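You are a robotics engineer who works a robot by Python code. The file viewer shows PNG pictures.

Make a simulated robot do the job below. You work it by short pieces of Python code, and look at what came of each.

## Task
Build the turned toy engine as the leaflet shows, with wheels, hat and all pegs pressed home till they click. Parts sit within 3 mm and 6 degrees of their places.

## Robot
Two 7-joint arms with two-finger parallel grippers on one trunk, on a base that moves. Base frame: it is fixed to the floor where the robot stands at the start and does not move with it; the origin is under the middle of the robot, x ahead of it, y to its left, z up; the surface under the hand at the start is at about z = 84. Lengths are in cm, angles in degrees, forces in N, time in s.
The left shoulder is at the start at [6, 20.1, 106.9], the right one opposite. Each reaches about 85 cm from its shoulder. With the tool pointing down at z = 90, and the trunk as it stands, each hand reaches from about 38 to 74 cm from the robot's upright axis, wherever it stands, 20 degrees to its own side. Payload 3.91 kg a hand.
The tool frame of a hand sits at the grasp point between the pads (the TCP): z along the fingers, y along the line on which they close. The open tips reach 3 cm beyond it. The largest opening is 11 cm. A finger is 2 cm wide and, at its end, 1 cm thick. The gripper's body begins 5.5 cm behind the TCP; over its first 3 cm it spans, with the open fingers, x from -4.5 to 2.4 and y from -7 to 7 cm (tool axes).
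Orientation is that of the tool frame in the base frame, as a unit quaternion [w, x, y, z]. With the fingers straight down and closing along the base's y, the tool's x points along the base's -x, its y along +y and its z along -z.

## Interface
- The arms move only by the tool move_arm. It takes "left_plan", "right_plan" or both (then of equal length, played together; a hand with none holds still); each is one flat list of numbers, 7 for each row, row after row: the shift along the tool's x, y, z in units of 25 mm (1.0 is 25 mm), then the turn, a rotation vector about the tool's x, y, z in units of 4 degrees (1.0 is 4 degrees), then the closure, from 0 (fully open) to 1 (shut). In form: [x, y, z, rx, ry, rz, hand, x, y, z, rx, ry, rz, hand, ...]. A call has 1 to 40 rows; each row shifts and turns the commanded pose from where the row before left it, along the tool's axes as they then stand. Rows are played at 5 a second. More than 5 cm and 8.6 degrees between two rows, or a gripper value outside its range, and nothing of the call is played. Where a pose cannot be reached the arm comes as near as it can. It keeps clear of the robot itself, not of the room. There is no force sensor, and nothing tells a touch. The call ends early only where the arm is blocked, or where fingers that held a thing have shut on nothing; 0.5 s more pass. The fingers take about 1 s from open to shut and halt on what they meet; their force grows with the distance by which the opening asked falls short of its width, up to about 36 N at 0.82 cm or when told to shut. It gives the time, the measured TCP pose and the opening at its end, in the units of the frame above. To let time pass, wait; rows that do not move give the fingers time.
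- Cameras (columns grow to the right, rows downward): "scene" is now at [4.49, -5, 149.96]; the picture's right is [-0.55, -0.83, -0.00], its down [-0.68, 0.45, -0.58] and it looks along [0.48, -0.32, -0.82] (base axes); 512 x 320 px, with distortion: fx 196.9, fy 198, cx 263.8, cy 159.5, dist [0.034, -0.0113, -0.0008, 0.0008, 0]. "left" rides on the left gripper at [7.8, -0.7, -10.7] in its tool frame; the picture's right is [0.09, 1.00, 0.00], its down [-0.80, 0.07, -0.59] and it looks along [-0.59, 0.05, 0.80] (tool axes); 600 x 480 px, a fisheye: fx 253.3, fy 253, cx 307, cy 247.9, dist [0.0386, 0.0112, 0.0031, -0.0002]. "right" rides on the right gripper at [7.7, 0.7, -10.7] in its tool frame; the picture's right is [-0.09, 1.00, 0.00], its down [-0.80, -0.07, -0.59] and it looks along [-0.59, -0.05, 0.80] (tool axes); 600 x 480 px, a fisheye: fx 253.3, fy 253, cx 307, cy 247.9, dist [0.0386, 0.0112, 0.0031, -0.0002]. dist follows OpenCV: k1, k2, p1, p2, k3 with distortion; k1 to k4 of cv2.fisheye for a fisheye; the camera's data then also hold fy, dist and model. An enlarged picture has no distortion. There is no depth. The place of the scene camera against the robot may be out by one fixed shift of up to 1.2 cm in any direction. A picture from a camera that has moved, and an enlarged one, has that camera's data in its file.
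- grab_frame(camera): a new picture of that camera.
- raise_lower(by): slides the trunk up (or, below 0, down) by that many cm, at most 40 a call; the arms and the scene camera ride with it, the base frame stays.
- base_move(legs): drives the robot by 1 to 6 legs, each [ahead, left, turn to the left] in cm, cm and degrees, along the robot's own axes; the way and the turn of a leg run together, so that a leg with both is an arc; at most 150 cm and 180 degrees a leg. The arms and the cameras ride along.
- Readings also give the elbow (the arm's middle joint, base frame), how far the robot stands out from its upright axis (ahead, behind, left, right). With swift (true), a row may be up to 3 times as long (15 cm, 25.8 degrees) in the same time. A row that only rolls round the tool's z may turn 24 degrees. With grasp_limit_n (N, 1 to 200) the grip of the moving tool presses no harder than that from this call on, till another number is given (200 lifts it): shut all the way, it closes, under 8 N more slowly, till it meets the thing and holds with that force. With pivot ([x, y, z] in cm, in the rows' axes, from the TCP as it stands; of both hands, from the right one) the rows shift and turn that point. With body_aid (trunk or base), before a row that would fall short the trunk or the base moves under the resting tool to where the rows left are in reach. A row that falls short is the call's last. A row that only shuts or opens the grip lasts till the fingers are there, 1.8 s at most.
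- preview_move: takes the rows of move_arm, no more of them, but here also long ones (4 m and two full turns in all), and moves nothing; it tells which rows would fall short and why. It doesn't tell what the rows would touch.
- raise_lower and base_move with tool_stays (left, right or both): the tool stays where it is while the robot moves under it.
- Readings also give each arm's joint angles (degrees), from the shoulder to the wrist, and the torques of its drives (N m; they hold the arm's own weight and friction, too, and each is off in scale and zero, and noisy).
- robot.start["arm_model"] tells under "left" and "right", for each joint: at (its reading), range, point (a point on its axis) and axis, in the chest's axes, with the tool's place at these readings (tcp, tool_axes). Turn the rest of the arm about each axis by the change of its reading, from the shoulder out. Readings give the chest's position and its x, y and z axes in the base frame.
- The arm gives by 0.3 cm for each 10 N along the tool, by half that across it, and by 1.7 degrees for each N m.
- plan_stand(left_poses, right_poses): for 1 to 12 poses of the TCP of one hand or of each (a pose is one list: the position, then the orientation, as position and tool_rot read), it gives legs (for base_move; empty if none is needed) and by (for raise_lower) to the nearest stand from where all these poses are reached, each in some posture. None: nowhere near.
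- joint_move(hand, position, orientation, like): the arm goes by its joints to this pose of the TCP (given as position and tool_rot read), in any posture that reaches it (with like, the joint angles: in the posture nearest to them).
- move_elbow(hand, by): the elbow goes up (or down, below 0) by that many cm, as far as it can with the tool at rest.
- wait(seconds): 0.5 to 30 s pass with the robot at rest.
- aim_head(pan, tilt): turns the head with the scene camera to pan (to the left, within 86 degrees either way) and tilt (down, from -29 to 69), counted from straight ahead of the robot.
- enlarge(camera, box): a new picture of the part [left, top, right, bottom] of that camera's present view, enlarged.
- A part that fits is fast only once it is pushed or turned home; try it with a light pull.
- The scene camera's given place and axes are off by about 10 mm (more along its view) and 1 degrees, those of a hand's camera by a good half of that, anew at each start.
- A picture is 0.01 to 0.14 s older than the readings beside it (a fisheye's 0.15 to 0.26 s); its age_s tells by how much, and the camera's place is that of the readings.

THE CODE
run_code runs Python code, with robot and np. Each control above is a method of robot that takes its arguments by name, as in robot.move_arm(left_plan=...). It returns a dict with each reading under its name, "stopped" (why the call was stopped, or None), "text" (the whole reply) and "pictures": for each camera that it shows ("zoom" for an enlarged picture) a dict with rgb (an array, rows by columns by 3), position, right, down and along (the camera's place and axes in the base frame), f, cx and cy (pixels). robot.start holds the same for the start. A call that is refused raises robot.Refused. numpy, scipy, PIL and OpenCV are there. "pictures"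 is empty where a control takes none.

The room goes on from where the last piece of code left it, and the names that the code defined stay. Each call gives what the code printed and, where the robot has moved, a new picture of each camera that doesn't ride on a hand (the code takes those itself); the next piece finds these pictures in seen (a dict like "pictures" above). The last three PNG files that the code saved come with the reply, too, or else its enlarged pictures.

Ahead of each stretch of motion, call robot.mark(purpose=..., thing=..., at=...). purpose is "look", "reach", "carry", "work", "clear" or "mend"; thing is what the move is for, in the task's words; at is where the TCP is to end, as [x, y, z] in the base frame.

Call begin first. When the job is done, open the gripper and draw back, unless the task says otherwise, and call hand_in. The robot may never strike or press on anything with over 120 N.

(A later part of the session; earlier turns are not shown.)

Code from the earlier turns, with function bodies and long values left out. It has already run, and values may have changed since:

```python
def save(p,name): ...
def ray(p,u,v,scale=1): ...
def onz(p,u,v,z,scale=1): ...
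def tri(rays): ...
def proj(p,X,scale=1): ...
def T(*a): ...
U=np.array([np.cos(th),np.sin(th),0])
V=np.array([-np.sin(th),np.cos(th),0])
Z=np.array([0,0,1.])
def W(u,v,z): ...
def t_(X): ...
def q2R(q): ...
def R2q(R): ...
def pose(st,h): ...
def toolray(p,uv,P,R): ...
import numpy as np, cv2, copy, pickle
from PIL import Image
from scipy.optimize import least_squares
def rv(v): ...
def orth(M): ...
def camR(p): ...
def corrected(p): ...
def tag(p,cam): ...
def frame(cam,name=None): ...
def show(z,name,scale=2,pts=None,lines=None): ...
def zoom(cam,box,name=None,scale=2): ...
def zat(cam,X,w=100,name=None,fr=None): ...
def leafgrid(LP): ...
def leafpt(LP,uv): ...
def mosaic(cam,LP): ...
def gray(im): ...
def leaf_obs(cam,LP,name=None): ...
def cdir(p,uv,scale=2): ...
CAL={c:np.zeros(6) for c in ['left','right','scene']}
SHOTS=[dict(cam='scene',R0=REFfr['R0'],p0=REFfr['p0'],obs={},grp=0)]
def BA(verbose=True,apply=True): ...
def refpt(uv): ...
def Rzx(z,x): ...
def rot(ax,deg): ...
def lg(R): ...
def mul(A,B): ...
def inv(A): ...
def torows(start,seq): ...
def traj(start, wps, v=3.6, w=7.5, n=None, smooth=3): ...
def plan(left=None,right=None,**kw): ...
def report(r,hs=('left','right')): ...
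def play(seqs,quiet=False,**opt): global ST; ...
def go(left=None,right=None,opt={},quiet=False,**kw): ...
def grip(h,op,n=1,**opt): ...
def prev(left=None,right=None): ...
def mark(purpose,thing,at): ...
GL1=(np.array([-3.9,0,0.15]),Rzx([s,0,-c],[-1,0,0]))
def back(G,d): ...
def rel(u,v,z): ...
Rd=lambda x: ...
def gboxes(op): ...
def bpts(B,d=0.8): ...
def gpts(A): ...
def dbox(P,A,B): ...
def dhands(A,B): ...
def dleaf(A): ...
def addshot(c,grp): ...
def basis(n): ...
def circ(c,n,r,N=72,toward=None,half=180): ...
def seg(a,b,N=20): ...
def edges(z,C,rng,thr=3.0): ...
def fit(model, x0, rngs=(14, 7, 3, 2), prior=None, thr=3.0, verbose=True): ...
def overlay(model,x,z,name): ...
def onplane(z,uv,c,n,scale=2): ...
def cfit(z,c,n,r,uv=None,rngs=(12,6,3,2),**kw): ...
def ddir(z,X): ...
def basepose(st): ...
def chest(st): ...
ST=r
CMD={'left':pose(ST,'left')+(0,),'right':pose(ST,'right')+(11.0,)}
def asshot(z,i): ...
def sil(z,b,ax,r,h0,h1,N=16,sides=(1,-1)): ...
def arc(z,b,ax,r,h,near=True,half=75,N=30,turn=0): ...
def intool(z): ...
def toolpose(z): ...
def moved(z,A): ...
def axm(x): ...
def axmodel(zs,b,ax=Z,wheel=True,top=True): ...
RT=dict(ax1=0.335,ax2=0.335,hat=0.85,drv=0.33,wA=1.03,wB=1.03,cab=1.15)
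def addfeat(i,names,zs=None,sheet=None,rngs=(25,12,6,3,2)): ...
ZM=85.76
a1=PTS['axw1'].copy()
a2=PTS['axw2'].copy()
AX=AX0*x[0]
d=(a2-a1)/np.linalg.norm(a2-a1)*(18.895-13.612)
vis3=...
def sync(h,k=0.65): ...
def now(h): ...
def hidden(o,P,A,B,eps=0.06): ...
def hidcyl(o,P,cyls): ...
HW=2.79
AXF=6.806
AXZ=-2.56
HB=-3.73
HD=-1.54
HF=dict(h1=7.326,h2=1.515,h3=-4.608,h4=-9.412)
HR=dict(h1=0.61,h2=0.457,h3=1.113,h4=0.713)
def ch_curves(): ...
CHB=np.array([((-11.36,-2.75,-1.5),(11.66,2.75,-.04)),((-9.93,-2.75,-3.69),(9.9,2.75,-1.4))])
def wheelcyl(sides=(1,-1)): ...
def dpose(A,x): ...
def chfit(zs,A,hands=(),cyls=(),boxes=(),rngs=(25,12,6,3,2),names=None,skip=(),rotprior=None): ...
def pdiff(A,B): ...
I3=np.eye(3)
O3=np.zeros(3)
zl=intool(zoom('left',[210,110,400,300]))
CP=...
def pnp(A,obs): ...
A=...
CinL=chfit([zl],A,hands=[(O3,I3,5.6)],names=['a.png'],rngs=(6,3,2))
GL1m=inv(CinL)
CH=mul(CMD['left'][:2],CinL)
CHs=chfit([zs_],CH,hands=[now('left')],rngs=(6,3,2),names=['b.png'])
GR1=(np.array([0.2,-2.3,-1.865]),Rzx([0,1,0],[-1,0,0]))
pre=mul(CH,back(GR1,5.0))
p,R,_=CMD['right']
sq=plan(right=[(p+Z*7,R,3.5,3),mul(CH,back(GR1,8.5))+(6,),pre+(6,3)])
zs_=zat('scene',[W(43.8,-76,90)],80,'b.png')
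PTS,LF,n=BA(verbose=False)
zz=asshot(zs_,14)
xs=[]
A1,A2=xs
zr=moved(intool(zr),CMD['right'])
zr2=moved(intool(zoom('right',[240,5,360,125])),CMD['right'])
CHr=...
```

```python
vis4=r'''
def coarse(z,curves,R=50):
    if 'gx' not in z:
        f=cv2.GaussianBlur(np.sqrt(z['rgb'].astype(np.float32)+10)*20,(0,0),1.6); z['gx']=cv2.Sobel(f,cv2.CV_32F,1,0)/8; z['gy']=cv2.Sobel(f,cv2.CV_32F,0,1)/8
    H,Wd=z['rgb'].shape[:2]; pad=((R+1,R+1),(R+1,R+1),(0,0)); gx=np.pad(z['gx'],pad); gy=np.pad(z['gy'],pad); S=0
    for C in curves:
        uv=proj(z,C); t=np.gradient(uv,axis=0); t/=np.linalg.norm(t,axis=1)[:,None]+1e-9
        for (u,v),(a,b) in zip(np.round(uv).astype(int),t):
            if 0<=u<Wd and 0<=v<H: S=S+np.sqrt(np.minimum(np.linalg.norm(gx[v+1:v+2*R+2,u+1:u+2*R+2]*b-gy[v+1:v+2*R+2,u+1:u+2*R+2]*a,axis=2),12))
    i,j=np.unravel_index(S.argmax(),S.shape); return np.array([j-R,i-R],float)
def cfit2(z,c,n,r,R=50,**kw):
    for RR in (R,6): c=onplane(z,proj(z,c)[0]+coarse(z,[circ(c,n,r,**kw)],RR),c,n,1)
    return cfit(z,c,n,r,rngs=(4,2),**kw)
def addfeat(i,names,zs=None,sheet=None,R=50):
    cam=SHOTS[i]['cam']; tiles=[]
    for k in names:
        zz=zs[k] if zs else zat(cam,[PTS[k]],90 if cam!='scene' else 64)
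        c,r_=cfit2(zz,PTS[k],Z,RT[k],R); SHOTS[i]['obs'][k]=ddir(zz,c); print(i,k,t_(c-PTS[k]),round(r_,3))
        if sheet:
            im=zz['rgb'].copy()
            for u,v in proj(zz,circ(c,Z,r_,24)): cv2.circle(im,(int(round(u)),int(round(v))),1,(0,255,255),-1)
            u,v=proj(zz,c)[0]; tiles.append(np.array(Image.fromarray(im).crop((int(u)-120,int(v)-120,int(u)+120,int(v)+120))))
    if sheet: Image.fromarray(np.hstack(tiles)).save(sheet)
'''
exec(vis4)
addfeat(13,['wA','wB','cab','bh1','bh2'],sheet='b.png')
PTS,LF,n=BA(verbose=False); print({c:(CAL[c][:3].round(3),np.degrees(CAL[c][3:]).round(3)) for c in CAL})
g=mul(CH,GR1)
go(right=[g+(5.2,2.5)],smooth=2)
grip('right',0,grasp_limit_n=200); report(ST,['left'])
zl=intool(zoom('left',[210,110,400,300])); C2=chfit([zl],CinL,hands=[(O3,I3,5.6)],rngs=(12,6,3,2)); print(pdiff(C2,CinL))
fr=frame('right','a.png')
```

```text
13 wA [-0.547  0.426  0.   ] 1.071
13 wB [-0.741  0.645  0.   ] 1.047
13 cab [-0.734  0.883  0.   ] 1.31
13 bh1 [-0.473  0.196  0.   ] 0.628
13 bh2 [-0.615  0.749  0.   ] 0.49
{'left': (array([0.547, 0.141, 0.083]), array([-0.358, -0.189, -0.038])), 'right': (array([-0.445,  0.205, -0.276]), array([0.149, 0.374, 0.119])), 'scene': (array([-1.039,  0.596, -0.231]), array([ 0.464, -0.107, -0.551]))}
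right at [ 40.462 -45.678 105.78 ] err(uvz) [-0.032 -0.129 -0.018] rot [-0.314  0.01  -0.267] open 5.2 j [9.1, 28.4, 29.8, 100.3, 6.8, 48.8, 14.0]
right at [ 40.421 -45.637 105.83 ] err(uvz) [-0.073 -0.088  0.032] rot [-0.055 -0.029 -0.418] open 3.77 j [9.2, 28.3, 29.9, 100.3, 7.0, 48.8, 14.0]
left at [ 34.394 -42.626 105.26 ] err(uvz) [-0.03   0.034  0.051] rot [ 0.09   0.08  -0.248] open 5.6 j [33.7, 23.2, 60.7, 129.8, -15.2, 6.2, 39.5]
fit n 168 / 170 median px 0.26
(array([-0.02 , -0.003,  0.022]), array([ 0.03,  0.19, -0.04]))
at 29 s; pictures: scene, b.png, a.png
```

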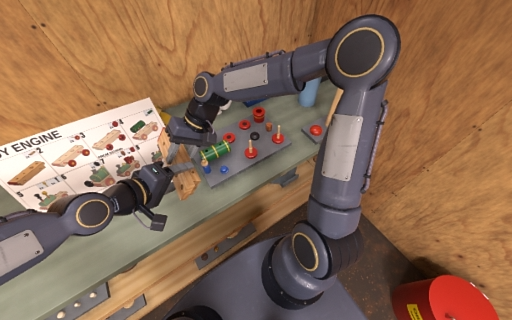

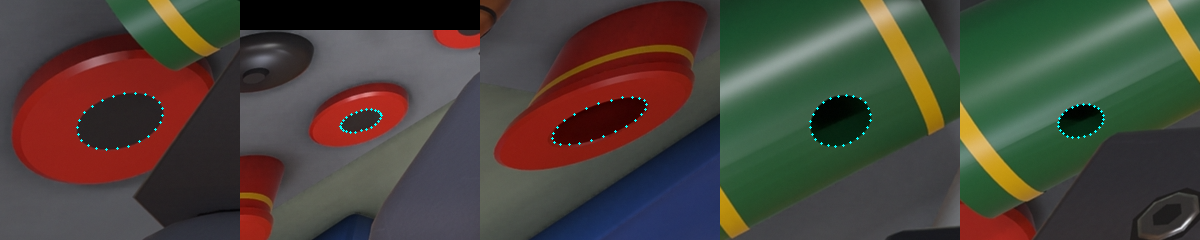

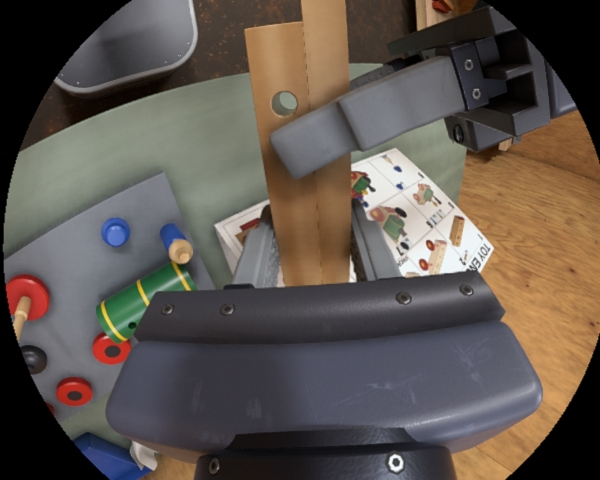

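```python
sync('right'); sync('left')
CinR=mul(inv(CMD['right']),mul(CMD['left'],C2)); print(pdiff(CinR,inv(GR1))); CinR=(inv(GR1)[0],inv(GR1)[1])
def onaxles(h):
    f=(A2-A1)/np.linalg.norm(A2-A1); R=np.stack([f,-Z,np.cross(f,-Z)],1)
    return (A1+A2)/2+Z*h-R@np.array([0,HW,AXZ]),R
pl=back(CMD['left'],6.5)
mark('clear','chassis',pl[0]); grip('left',7.6); go(left=[pl+(7.6,)],smooth=2)
tg=mul(onaxles(AX[5]+0.9),inv(CinR)); p,R,_=CMD['right']
sq=plan(right=[(tg[0]+Z*3+V*2,tg[1],0),tg+(0,2)])
tops=np.array([A1+Z*8.2,A2+Z*8.2,PTS['drv'],PTS['funfoot']+Z*9.5,PTS['domefoot']+Z*8])
for a in sq['right']:
    C=mul(a,CinR); print(t_(a[0]),round(dbox(gpts(now('left')),C,CHB),1),round(dbox(tops,C,CHB),1),dleaf(a))
```

```text
(array([0.008, 0.029, 0.055]), array([0.14, 0.13, 0.09]))
left at [ 34.44  -42.604 105.31 ] err(uvz) [0.049 0.06  0.092] rot [-0.045  0.183 -0.036] open 7.59 j [33.5, 23.1, 60.6, 129.8, -15.1, 6.2, 39.6]
left at [ 31.94 -37.95 109.13] err(uvz) [-0.03   0.078  0.051] rot [ 0.147  0.085 -0.071] open 7.59 j [71.7, 21.2, 97.3, 131.4, -9.4, 18.9, 33.7]
[ 40.477 -46.033 105.767] 3.0 10.3 14.73
[ 40.631 -47.119 105.659] 3.3 9.2 14.57
[ 40.881 -48.874 105.483] 3.8 7.8 14.51
[ 41.19  -51.047 105.266] 4.4 6.9 14.36
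[ 41.499 -53.219 105.048] 4.9 7.2 14.64
[ 41.808 -55.392 104.831] 5.8 8.2 15.36
[ 42.117 -57.565 104.614] 7.1 8.7 16.49
[ 42.426 -59.737 104.396] 8.7 7.0 17.88
[ 42.734 -61.91  104.179] 10.5 5.2 19.16
[ 43.043 -64.083 103.962] 12.5 4.3 20.54
[ 43.352 -66.255 103.744] 14.7 4.1 21.49
[ 43.661 -68.428 103.527] 16.9 4.3 22.79
[ 43.97 -70.6  103.31] 19.3 4.3 23.63
[ 44.231 -72.598 102.876] 21.7 3.6 23.54
[ 44.396 -74.254 102.021] 23.8 2.9 23.78
[ 44.466 -75.364 101.048] 25.3 2.0 24.1
[ 44.469 -75.904 100.265] 26.0 1.3 24.31
[ 44.469 -76.108  99.959] 26.3 0.9 24.39
at 32 s; pictures: scene
```

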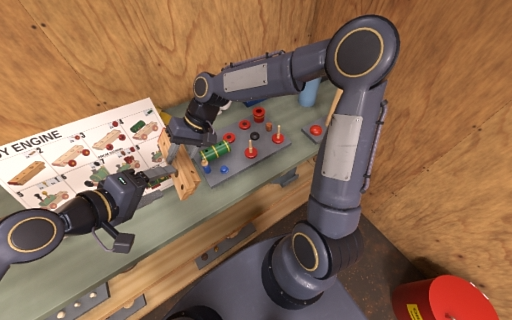

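```python
mark('carry','chassis',mul(onaxles(AX[1]),inv(CinR))[0]); play(sq); sync('right'); sync('left')
CH=mul(CMD['right'],CinR)
fr=frame('right')
zr=zoom('right',[225,10,385,170],'a.png')
zl=zat('left',[(A1+A2)/2+Z*8],130,'b.png')
zs_=zat('scene',[(A1+A2)/2+Z*7],85,'c.png')
```

```text
right at [ 44.734 -76.037 100.04 ] err(uvz) [0.264 0.072 0.081] rot [ 0.022 -0.161  0.478] open 3.77 j [3.7, 27.2, -8.3, 87.5, -17.9, 62.5, 84.8]
at 37 s; pictures: scene, a.png, b.png, c.png
```

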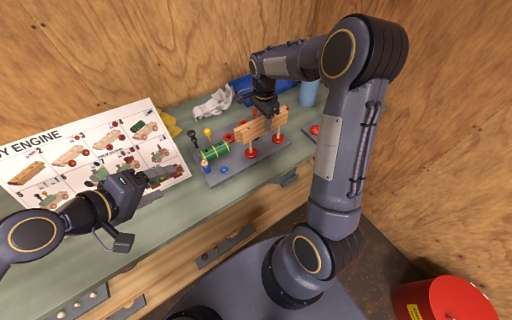

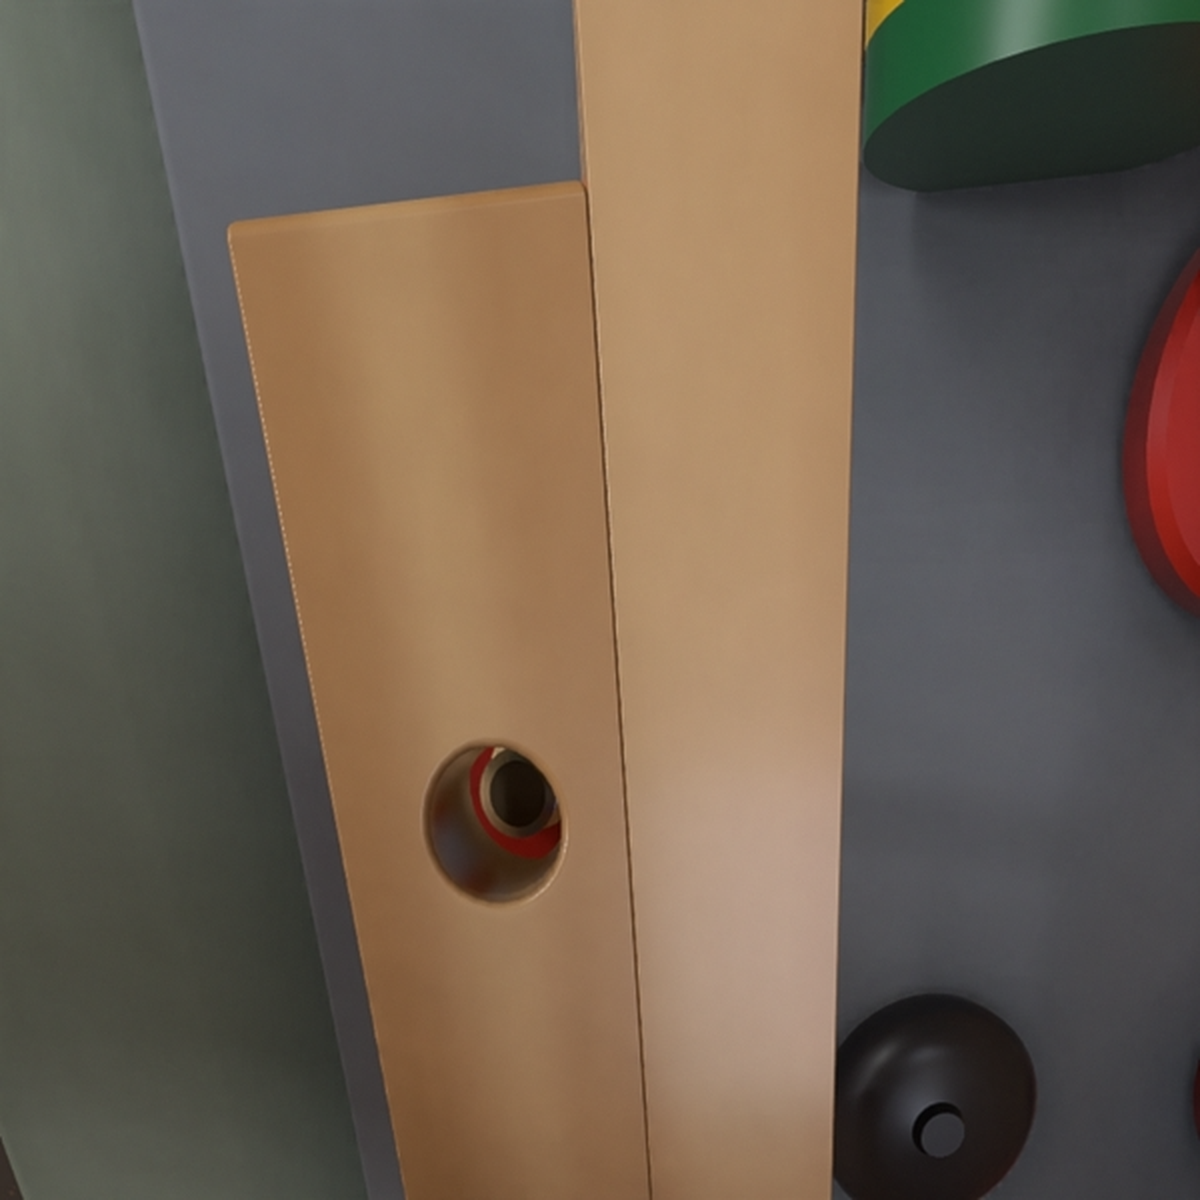

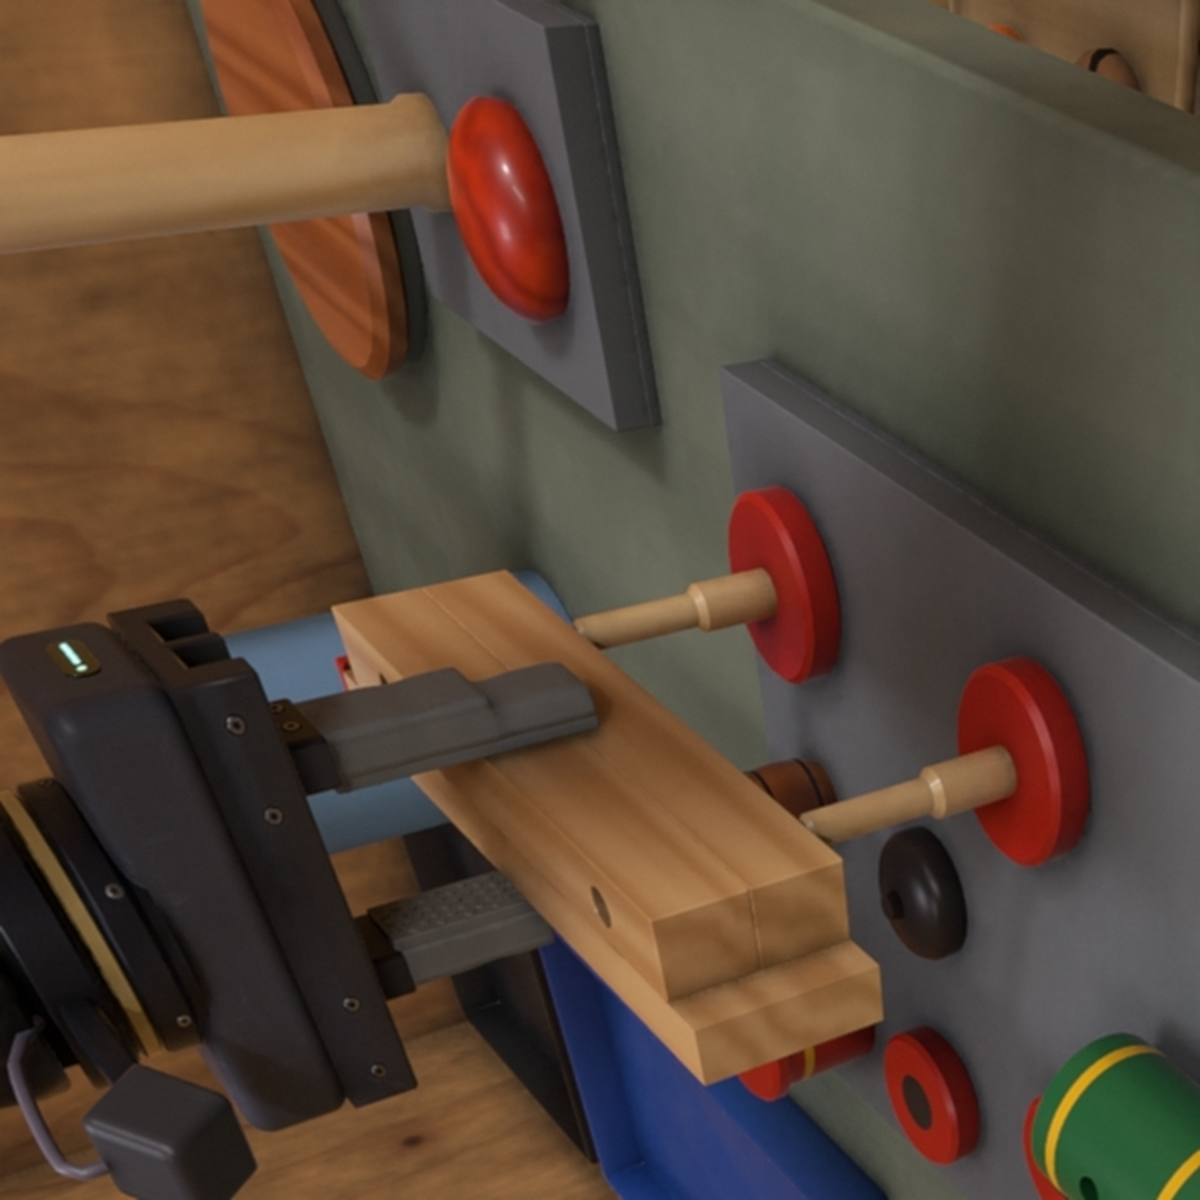

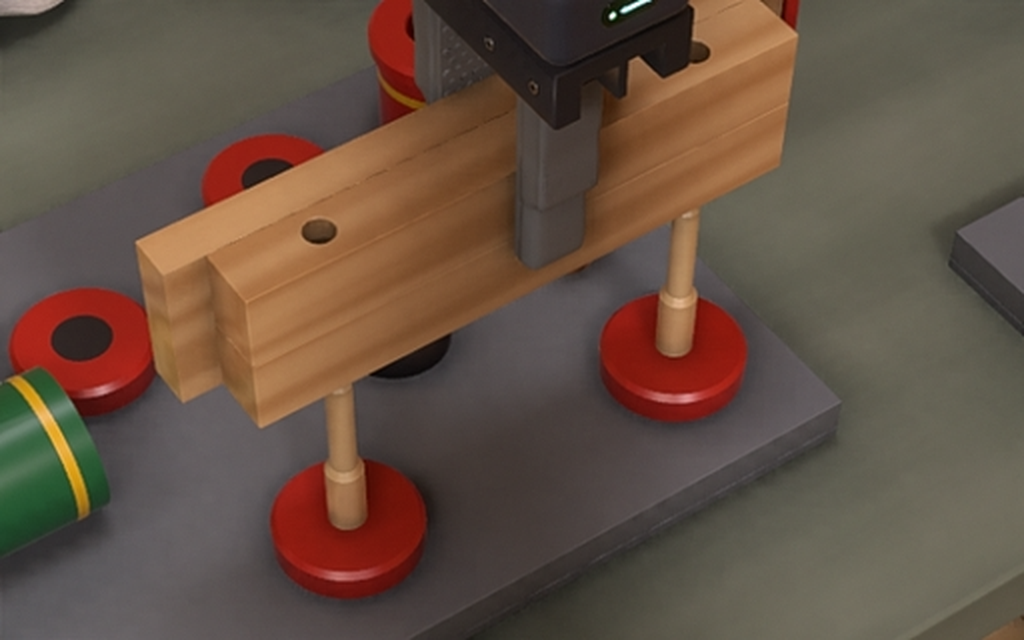

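```python
def turned(z,x):
    q=dict(z); q['right'],q['down'],q['along']=(camR(z)@rv(np.array([x[0],x[1],x[2] if len(x)>2 else 0])/1000)).T; return q
def register(z,model,R=40,n=2):
    edges(z,model(z)[0][1],2); s=coarse(z,[C for _,C in model(z)],R); P=np.concatenate([C for _,C in model(z)]).mean(0)
    x=least_squares(lambda x:proj(turned(z,x),P)[0]-proj(z,P)[0]-s,[0.,0.]).x
    x=fit(lambda x:model(turned(z,x)),np.r_[x,np.zeros(n-2)],(4,2)); print('reg mrad',x); return turned(z,x)
two=lambda z:axmodel([z],A1)+axmodel([z],A2)
zl2=register(zl,two); zs2=register(zs_,two)
CHm=chfit([zl2,zs2],CH,hands=[now('left'),now('right')],names=['a.png','b.png'],rngs=(10,5,3,2)); print(pdiff(CHm,CH)); print('vs target',pdiff(CHm,onaxles(AX[5]+0.9)))
for a,t in ((A1,-1),(A2,1)): print('hole-tip',t_(CHm[0]+CHm[1]@np.array([t*AXF,HW,AXZ])-a-Z*AX[5]))
zt=moved(intool(zr),CMD['right'])
top,r_=cfit(zt,CHm[0]+CHm[1]@np.array([-AXF,-HW,AXZ]),CHm[1][:,1],0.53,uv=(497,822),rngs=(5,3,2)); print(r_)
tip=onplane(zt,(518,792),A1+Z*AX[5],Z); print('through hole: hole-tip',t_(top+CHm[1][:,1]*2*HW-tip))
```

```text
fit n 356 / 356 median px 0.48
reg mrad [-2.063  3.669]
fit n 355 / 356 median px 0.15
reg mrad [-1.2   -0.295]
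fit n 462 / 467 median px 0.5
(array([-0.02 ,  0.322,  0.117]), array([-0.02, -0.42,  0.51]))
vs target (array([-0.106,  0.249,  0.32 ]), array([ 0.13, -0.69,  0.47]))
hole-tip [0.242 0.102 0.7  ]
hole-tip [0.406 0.11  0.59 ]
0.5256450050618829
through hole: hole-tip [0.182 0.133 0.7  ]
at 37 s; pictures: a.png, b.png
```

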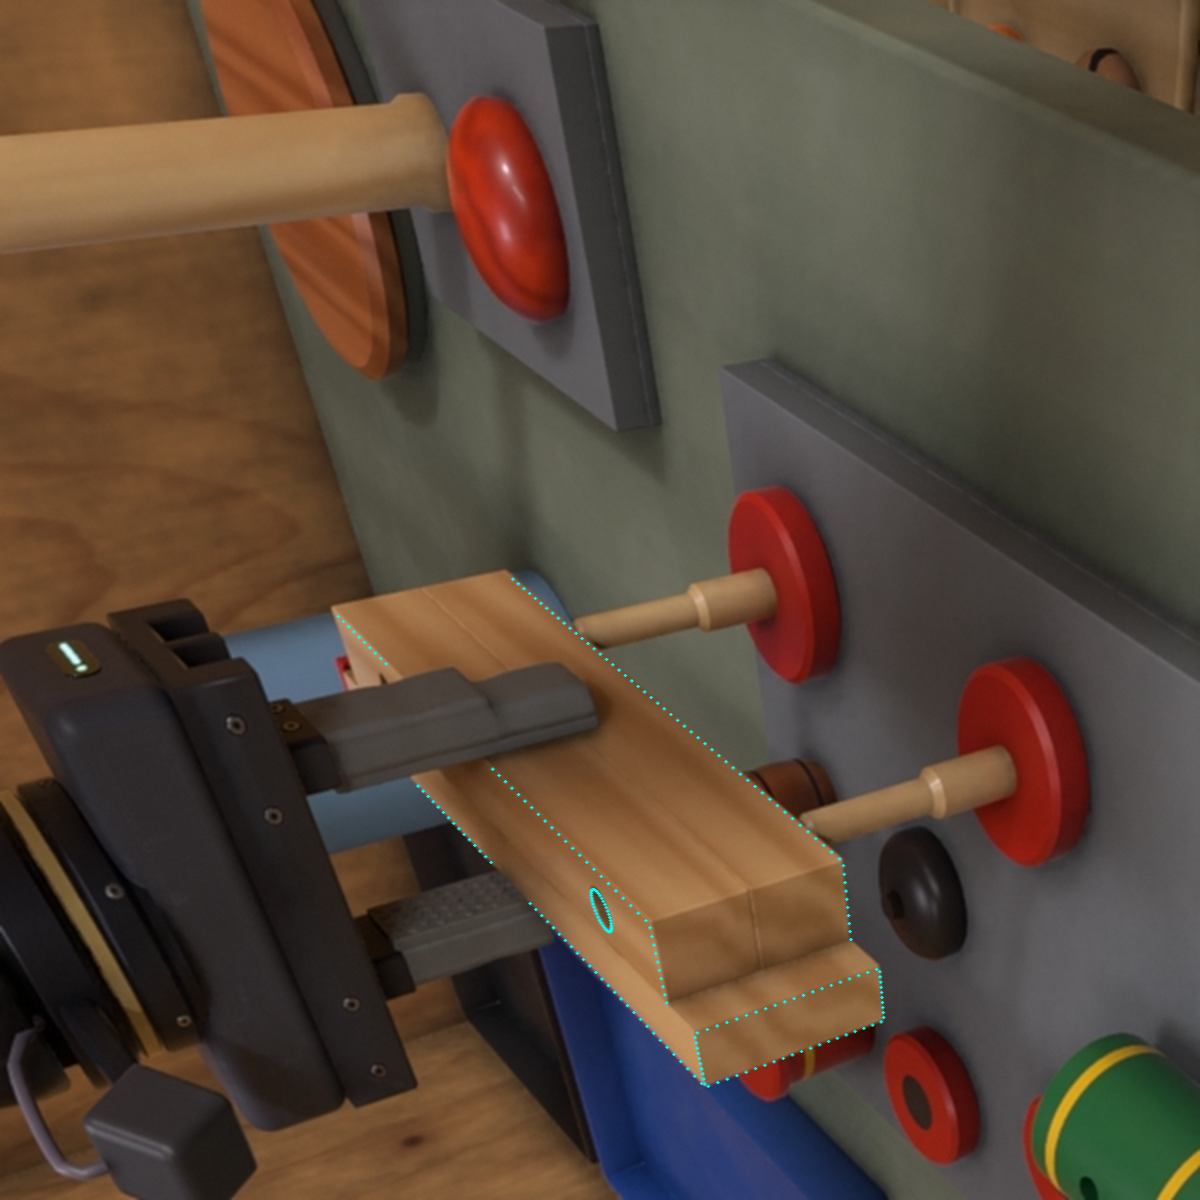

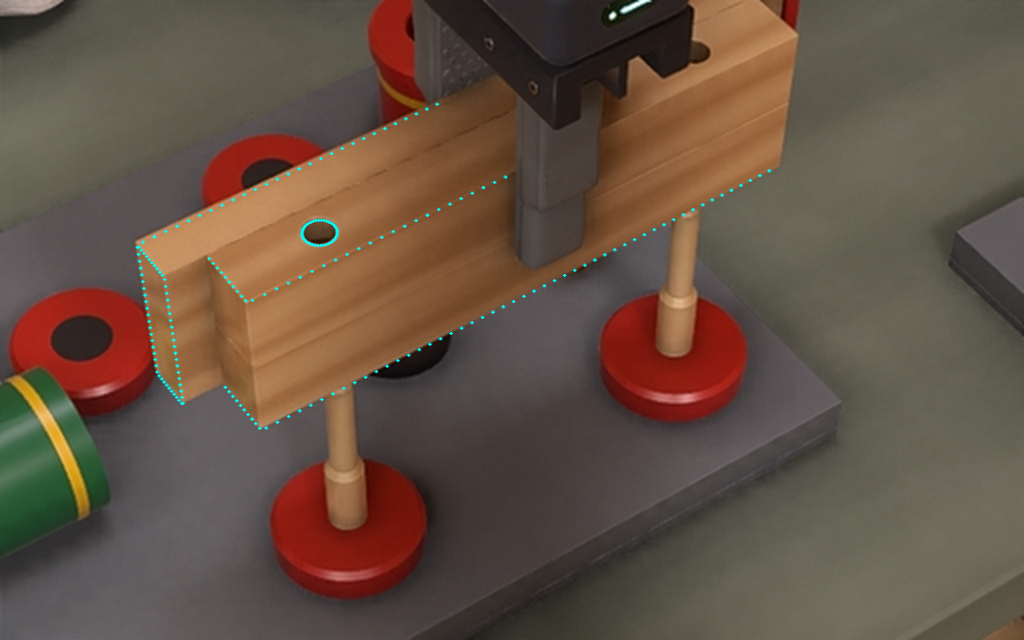

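```python
face=CHm[0]+CHm[1]@np.array([0,-HW,0]); ny=CHm[1][:,1]
for uv in [(322,822),(841,790),(623,800),(497,822)]: print(CHm[1].T@(onplane(zt,uv,face,ny)-CHm[0]))
AXZ=-2.61
def retool(h,cur,want): return mul(mul(want,inv(cur)),CMD[h])
t1=retool('right',CHm,onaxles(AX[5]+0.35)); t2=retool('right',CHm,onaxles(AX[5]-1.6)); CinR=mul(inv(CMD['right']),CHm)
mark('work','wheels with axles',retool('right',CHm,onaxles(AX[1]))[0])
go(right=[t1+(0,0.25),t2+(0,0.6)],smooth=1); sync('right')
def lookch(h):
    global zr,zl2,zs2
    CH=mul(CMD['right'],CinR); two=lambda z:axmodel([z],A1,top=False)+axmodel([z],A2,top=False)
    zr=zoom('right',[240,60,340,160],'c.png')
    zl2=register(zat('left',[(A1+A2)/2+Z*h],130),two); zs2=register(zat('scene',[(A1+A2)/2+Z*h],85),two)
    CHm=chfit([zl2,zs2],CH,hands=[now('left'),now('right')],names=['a.png','b.png'],rngs=(10,5,3,2))
    for a,t in ((A1,-1),(A2,1)): print('hole-axle',t_(CHm[0]+CHm[1]@np.array([t*AXF,HW,AXZ])-a))
    print(pdiff(CHm,onaxles(0))); return CHm
CHm=lookch(6)
```

```text
[-6.96  -2.79  -3.949]
[-6.798 -2.79   0.018]
[-6.888 -2.79  -1.636]
[-6.836 -2.79  -2.612]
right at [ 44.389 -76.019  97.68 ] err(uvz) [-0.01   0.073 -0.102] rot [ 0.151  0.313 -0.   ] open 3.77 j [4.1, 28.9, -9.1, 89.3, -18.3, 59.2, 86.1]
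fit n 292 / 292 median px 0.45
reg mrad [-2.173  3.64 ]
fit n 292 / 292 median px 0.15
reg mrad [-1.288 -0.381]
fit n 464 / 470 median px 0.36
hole-axle [-0.015  0.072  6.777]
hole-axle [-0.278  0.072  6.904]
(array([-0.051, -6.839, -0.143]), array([-0.05,  1.11, -0.53]))
at 38 s; pictures: scene, c.png, a.png, b.png
```

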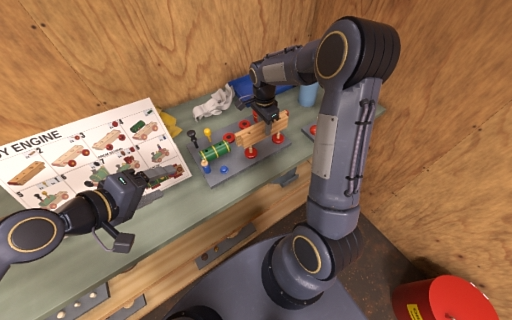

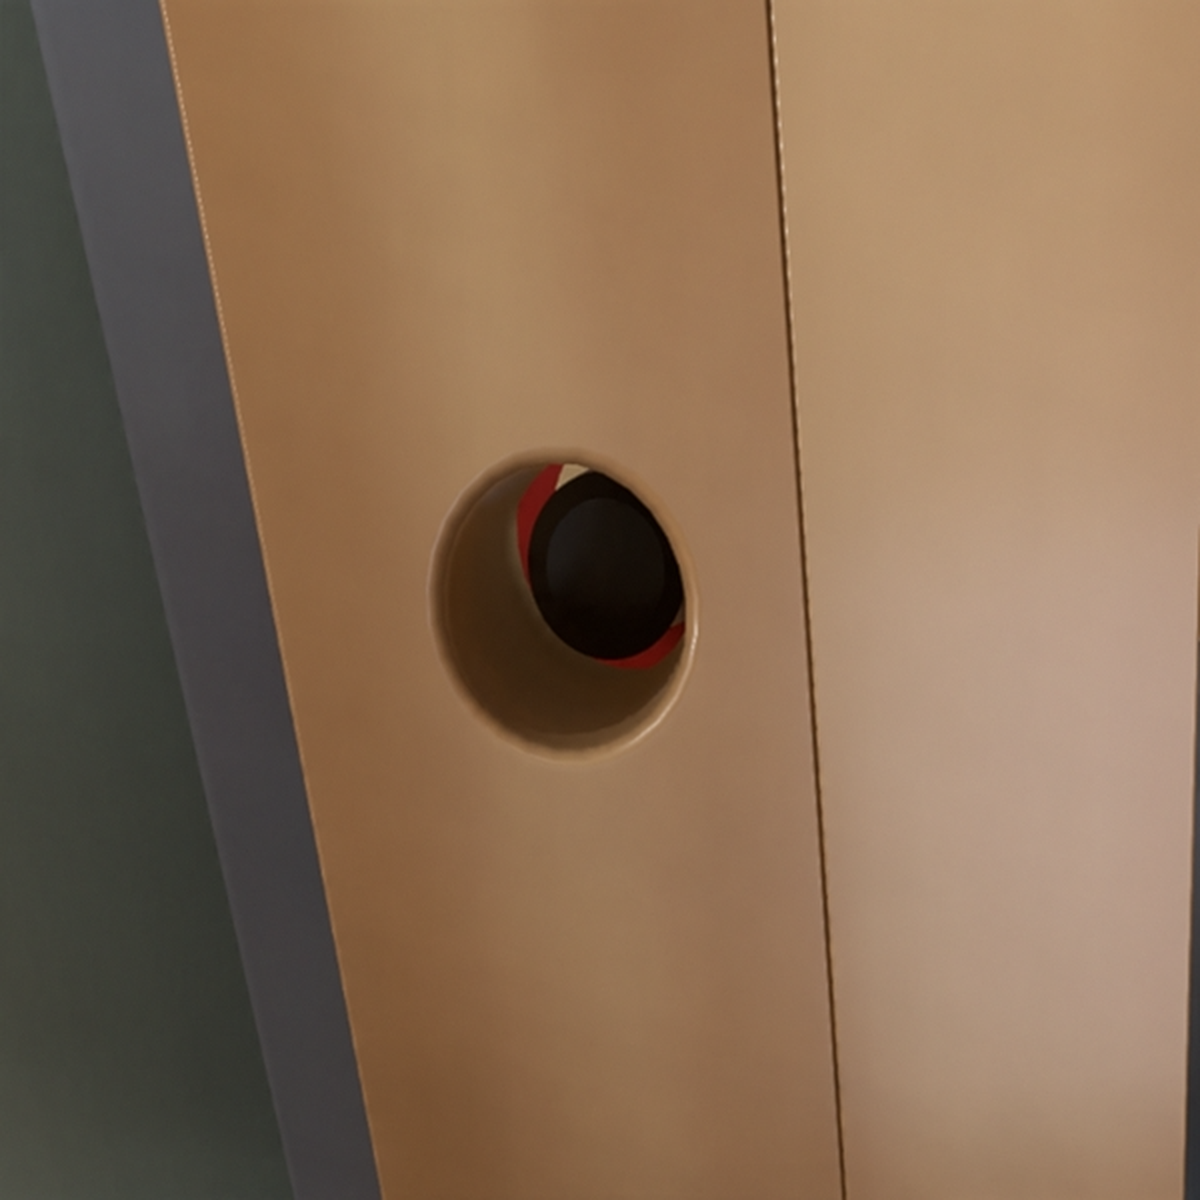

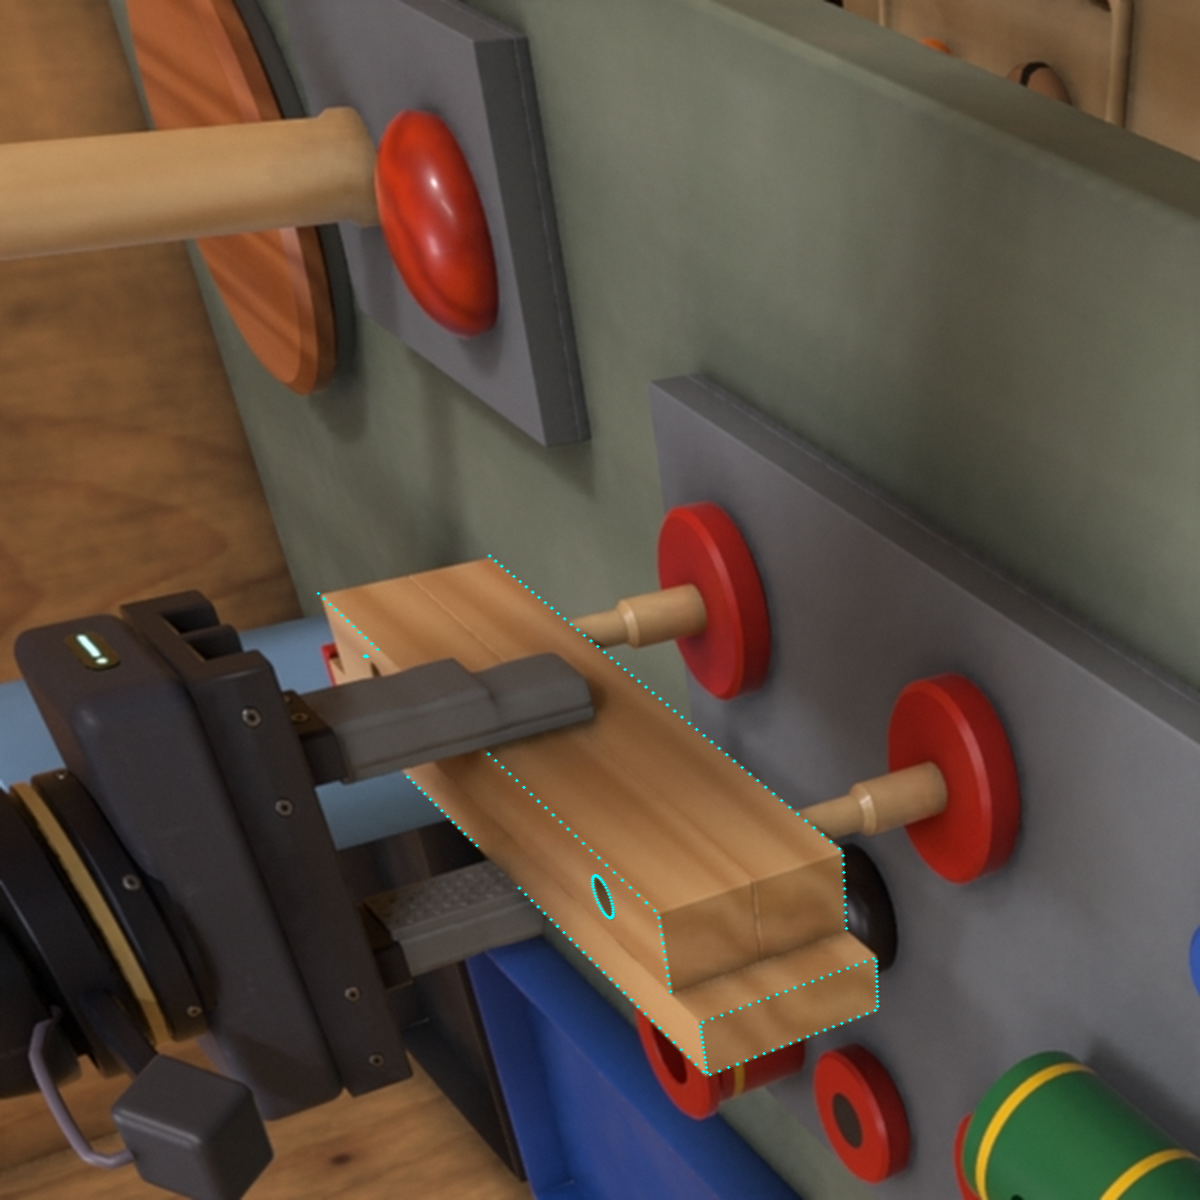

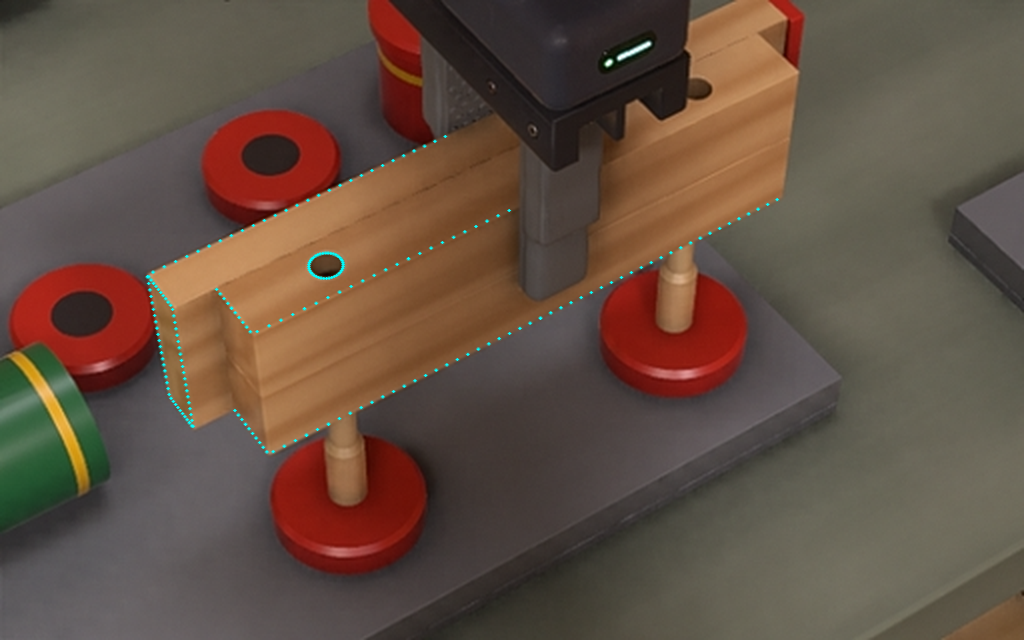

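```python
_cc=ch_curves
LB=9.96; LR=11.4
def ch_curves():
    C={}; ey=np.array([0,1.,0]); ez=np.array([0,0,1.]); ex=np.array([1.,0,0])
    for k in HF: C[k]=(circ(np.array([HF[k],0,0]),ez,HR[k],40),[ez])
    for s,nm in ((1,'L'),(-1,'R')):
        C['top'+nm]=(seg([-11.2,s*HW,0],[11.2,s*HW,0],60),[ez,s*ey]); C['bot'+nm]=(seg([-9.8,s*HW,HB],[9.7,s*HW,HB],50),[-ez,s*ey])
        for t,n2 in ((1,'F'),(-1,'B')):
            C['ax'+n2+nm]=(circ(np.array([t*AXF,s*HW,AXZ]),ey,0.70 if s>0 else 0.52,40),[s*ey])
            C['w'+n2+nm]=(seg([t*LB,s*HW,HD-.1],[t*LB,s*HW,HB+.1],12),[t*ex,s*ey]); C['b'+n2]=(seg([t*LB,-2.7,HB],[t*LB,2.7,HB],24),[t*ex,-ez])
        C['rv'+nm]=(seg([-LR,s*HW,-.1],[-LR,s*HW,HD+.1],10),[-ex,s*ey])
    C['rear']=(seg([-LR,-2.7,0],[-LR,2.7,0],20),[ez,-ex]); C['rearlow']=(seg([-LR,-2.7,HD],[-LR,2.7,HD],20),[-ez,-ex])
    C['front']=(seg([LR,-2.6,0],[LR,2.6,0],20),[ez])
    return C
def gboxes(op):
    B=[((-4.5,-6.4,-10),(2.9,6.4,-7.0)),((-4.6,-4.6,-25),(4.6,4.6,-10)),((6.3,-2.7,-13.8),(10.4,2.7,-9.3)),((3,-1,-13.5),(7,1,-10.5))]
    for s in (1,-1):
        for x,t,z0,z1 in [(1,1.05,0.4,3),(1,1.65,-4,0.4),(1.2,1.8,-7.2,-4)]:
            y=sorted([s*op/2,s*(op/2+t)]); B.append(((-x,y[0],z0),(x,y[1],z1)))
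    return np.array(B+[((-2.5,-5.8,-7.1),(2.5,5.8,-5.4))],float)
src=vis3[vis3.index('def chfit'):vis3.index('def pdiff')].replace('[0,1,4,5,6,7,8,9]','[0,1,4,5,6,7,8,9,10]'); exec(src)
for hw in (2.79,2.77,2.75):
    HW=hw; CHm=chfit([zl2,zs2],mul(CMD['right'],CinR),hands=[now('left'),now('right')],names=['a.png','b.png'],rngs=(6,3,2),skip=('axFR',))
    for a,t in ((A1,-1),(A2,1)): print(hw,'hole-axle',t_(CHm[0]+CHm[1]@np.array([t*AXF,HW,AXZ])-a))
    print(pdiff(CHm,onaxles(0)))
HW=2.77
for a,t in ((A1,-1),(A2,1)):
    c,r_=cfit2(zs2,CHm[0]+CHm[1]@np.array([t*AXF,-HW,AXZ]),Z,0.52,8); print('scene hole',t_(c-a),r_)
zt=moved(intool(zr),CMD['right'])
top=onplane(zt,(563,604),CHm[0]+CHm[1]@np.array([-AXF,-HW,AXZ]),Z); tip=onplane(zt,(605,564),A1+Z*AX[5],Z); print('through hole: hole-tip',t_(top-tip))
```

```text
fit n 591 / 596 median px 0.43
2.79 hole-axle [0.035 0.077 6.739]
2.79 hole-axle [-0.161  0.077  6.789]
(array([-0.051, -6.768, -0.066]), array([ 0.09,  0.82, -0.21]))
fit n 595 / 600 median px 0.43
2.77 hole-axle [0.014 0.081 6.77 ]
2.77 hole-axle [-0.219  0.081  6.833]
(array([-0.051, -6.798, -0.097]), array([-0.08,  0.98, -0.26]))
fit n 597 / 602 median px 0.43
2.75 hole-axle [-0.005  0.086  6.802]
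2.75 hole-axle [-0.249  0.086  6.865]
(array([-0.055, -6.819, -0.11 ]), array([-0.31,  1.03, -0.26]))
scene hole [ 0.016  0.091 12.322] 0.4960232235658949
scene hole [-0.233  0.016 12.385] 0.40523777656808385
through hole: hole-tip [0.094 0.115 4.113]
at 38 s; pictures: a.png, b.png
```

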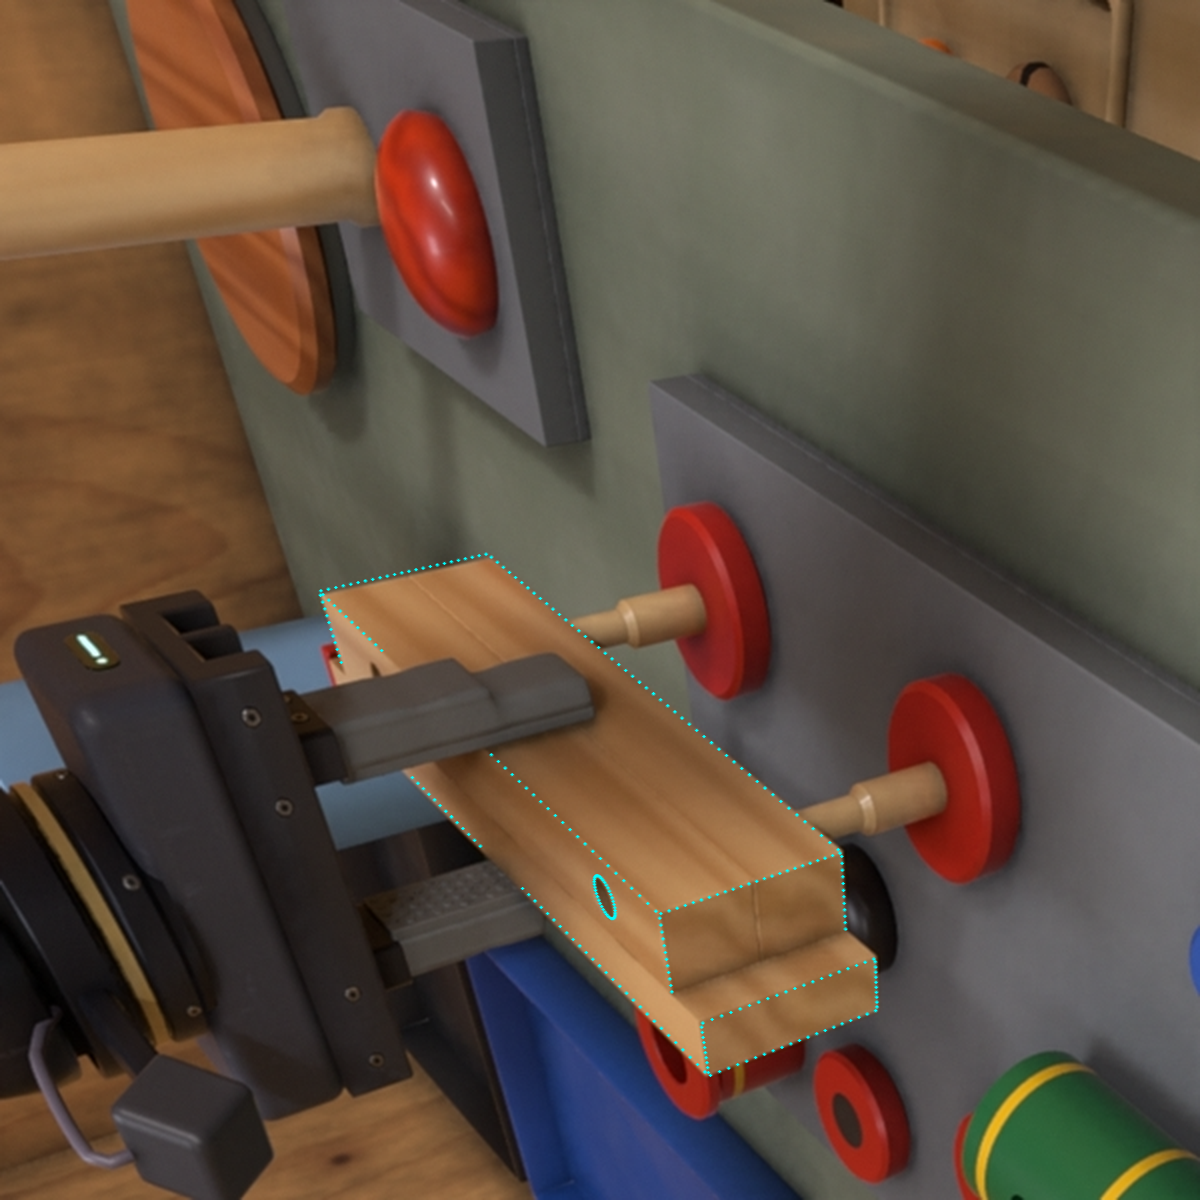

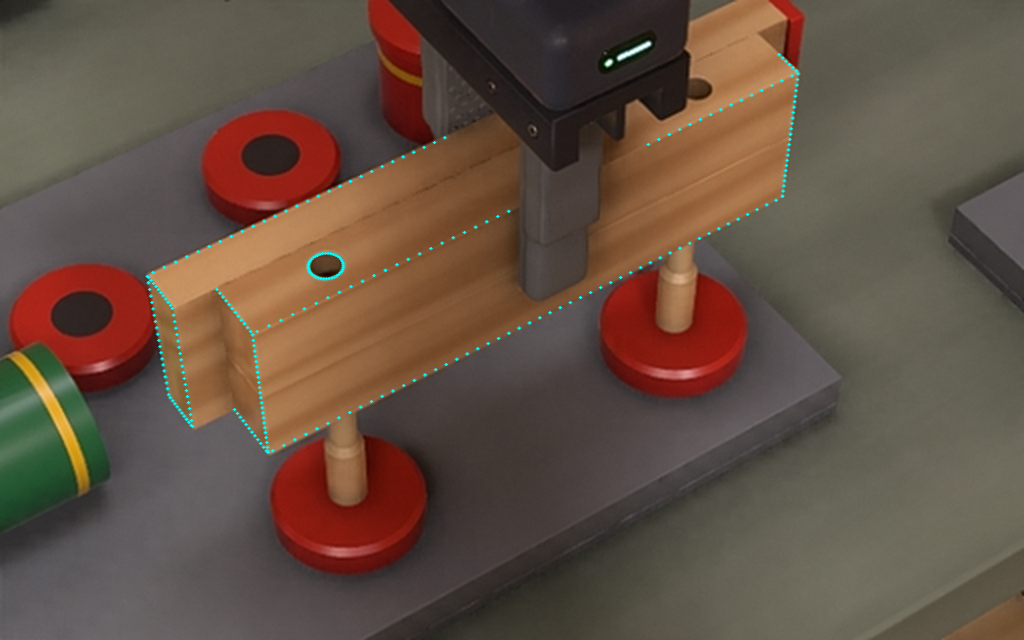

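```python
T0=onaxles(6.72); mid=(A1+A2)/2+Z*6.72; Rr=T0[1]@rv(np.radians([0,0.75,-0.2]))@T0[1].T
cur=(mid+Rr@(T0[0]-mid)-U*0.03+V*0.09,Rr@T0[1])
for a,t in ((A1,-1),(A2,1)): print(t_(cur[0]+cur[1]@np.array([t*AXF,HW,AXZ])-a))
t1=retool('right',cur,onaxles(6.1)); t2=retool('right',cur,onaxles(4.9)); CinR=mul(inv(CMD['right']),cur)
print(ST['right_joint torques'])
go(right=[t1+(0,0.3),t2+(0,0.3)],smooth=1); print(ST['right_joint torques'])
CHm=lookch(5)
```

```text
[0.059 0.09  6.696]
[-0.119  0.09   6.744]
[-5.25, -14.95, 1.81, -5.93, 0.0, 0.08, 0.08]
right at [ 44.435 -76.162  95.95 ] err(uvz) [ 0.028 -0.054  0.004] rot [-0.123  0.139 -0.292] open 3.77 j [6.2, 30.3, -7.4, 90.3, -19.5, 56.9, 86.5]
[-5.58, -15.72, 1.54, -5.69, 0.06, 0.11, 0.02]
fit n 269 / 292 median px 0.5
reg mrad [-1.907  3.022]
fit n 263 / 292 median px 0.18
reg mrad [-1.197 -0.317]
fit n 585 / 594 median px 0.44
hole-axle [-0.041 -0.016  4.976]
hole-axle [-0.158 -0.015  5.056]
(array([ 0.019, -5.013, -0.097]), array([-0.07,  0.49, -0.34]))
at 40 s; pictures: scene, c.png, a.png, b.png
```

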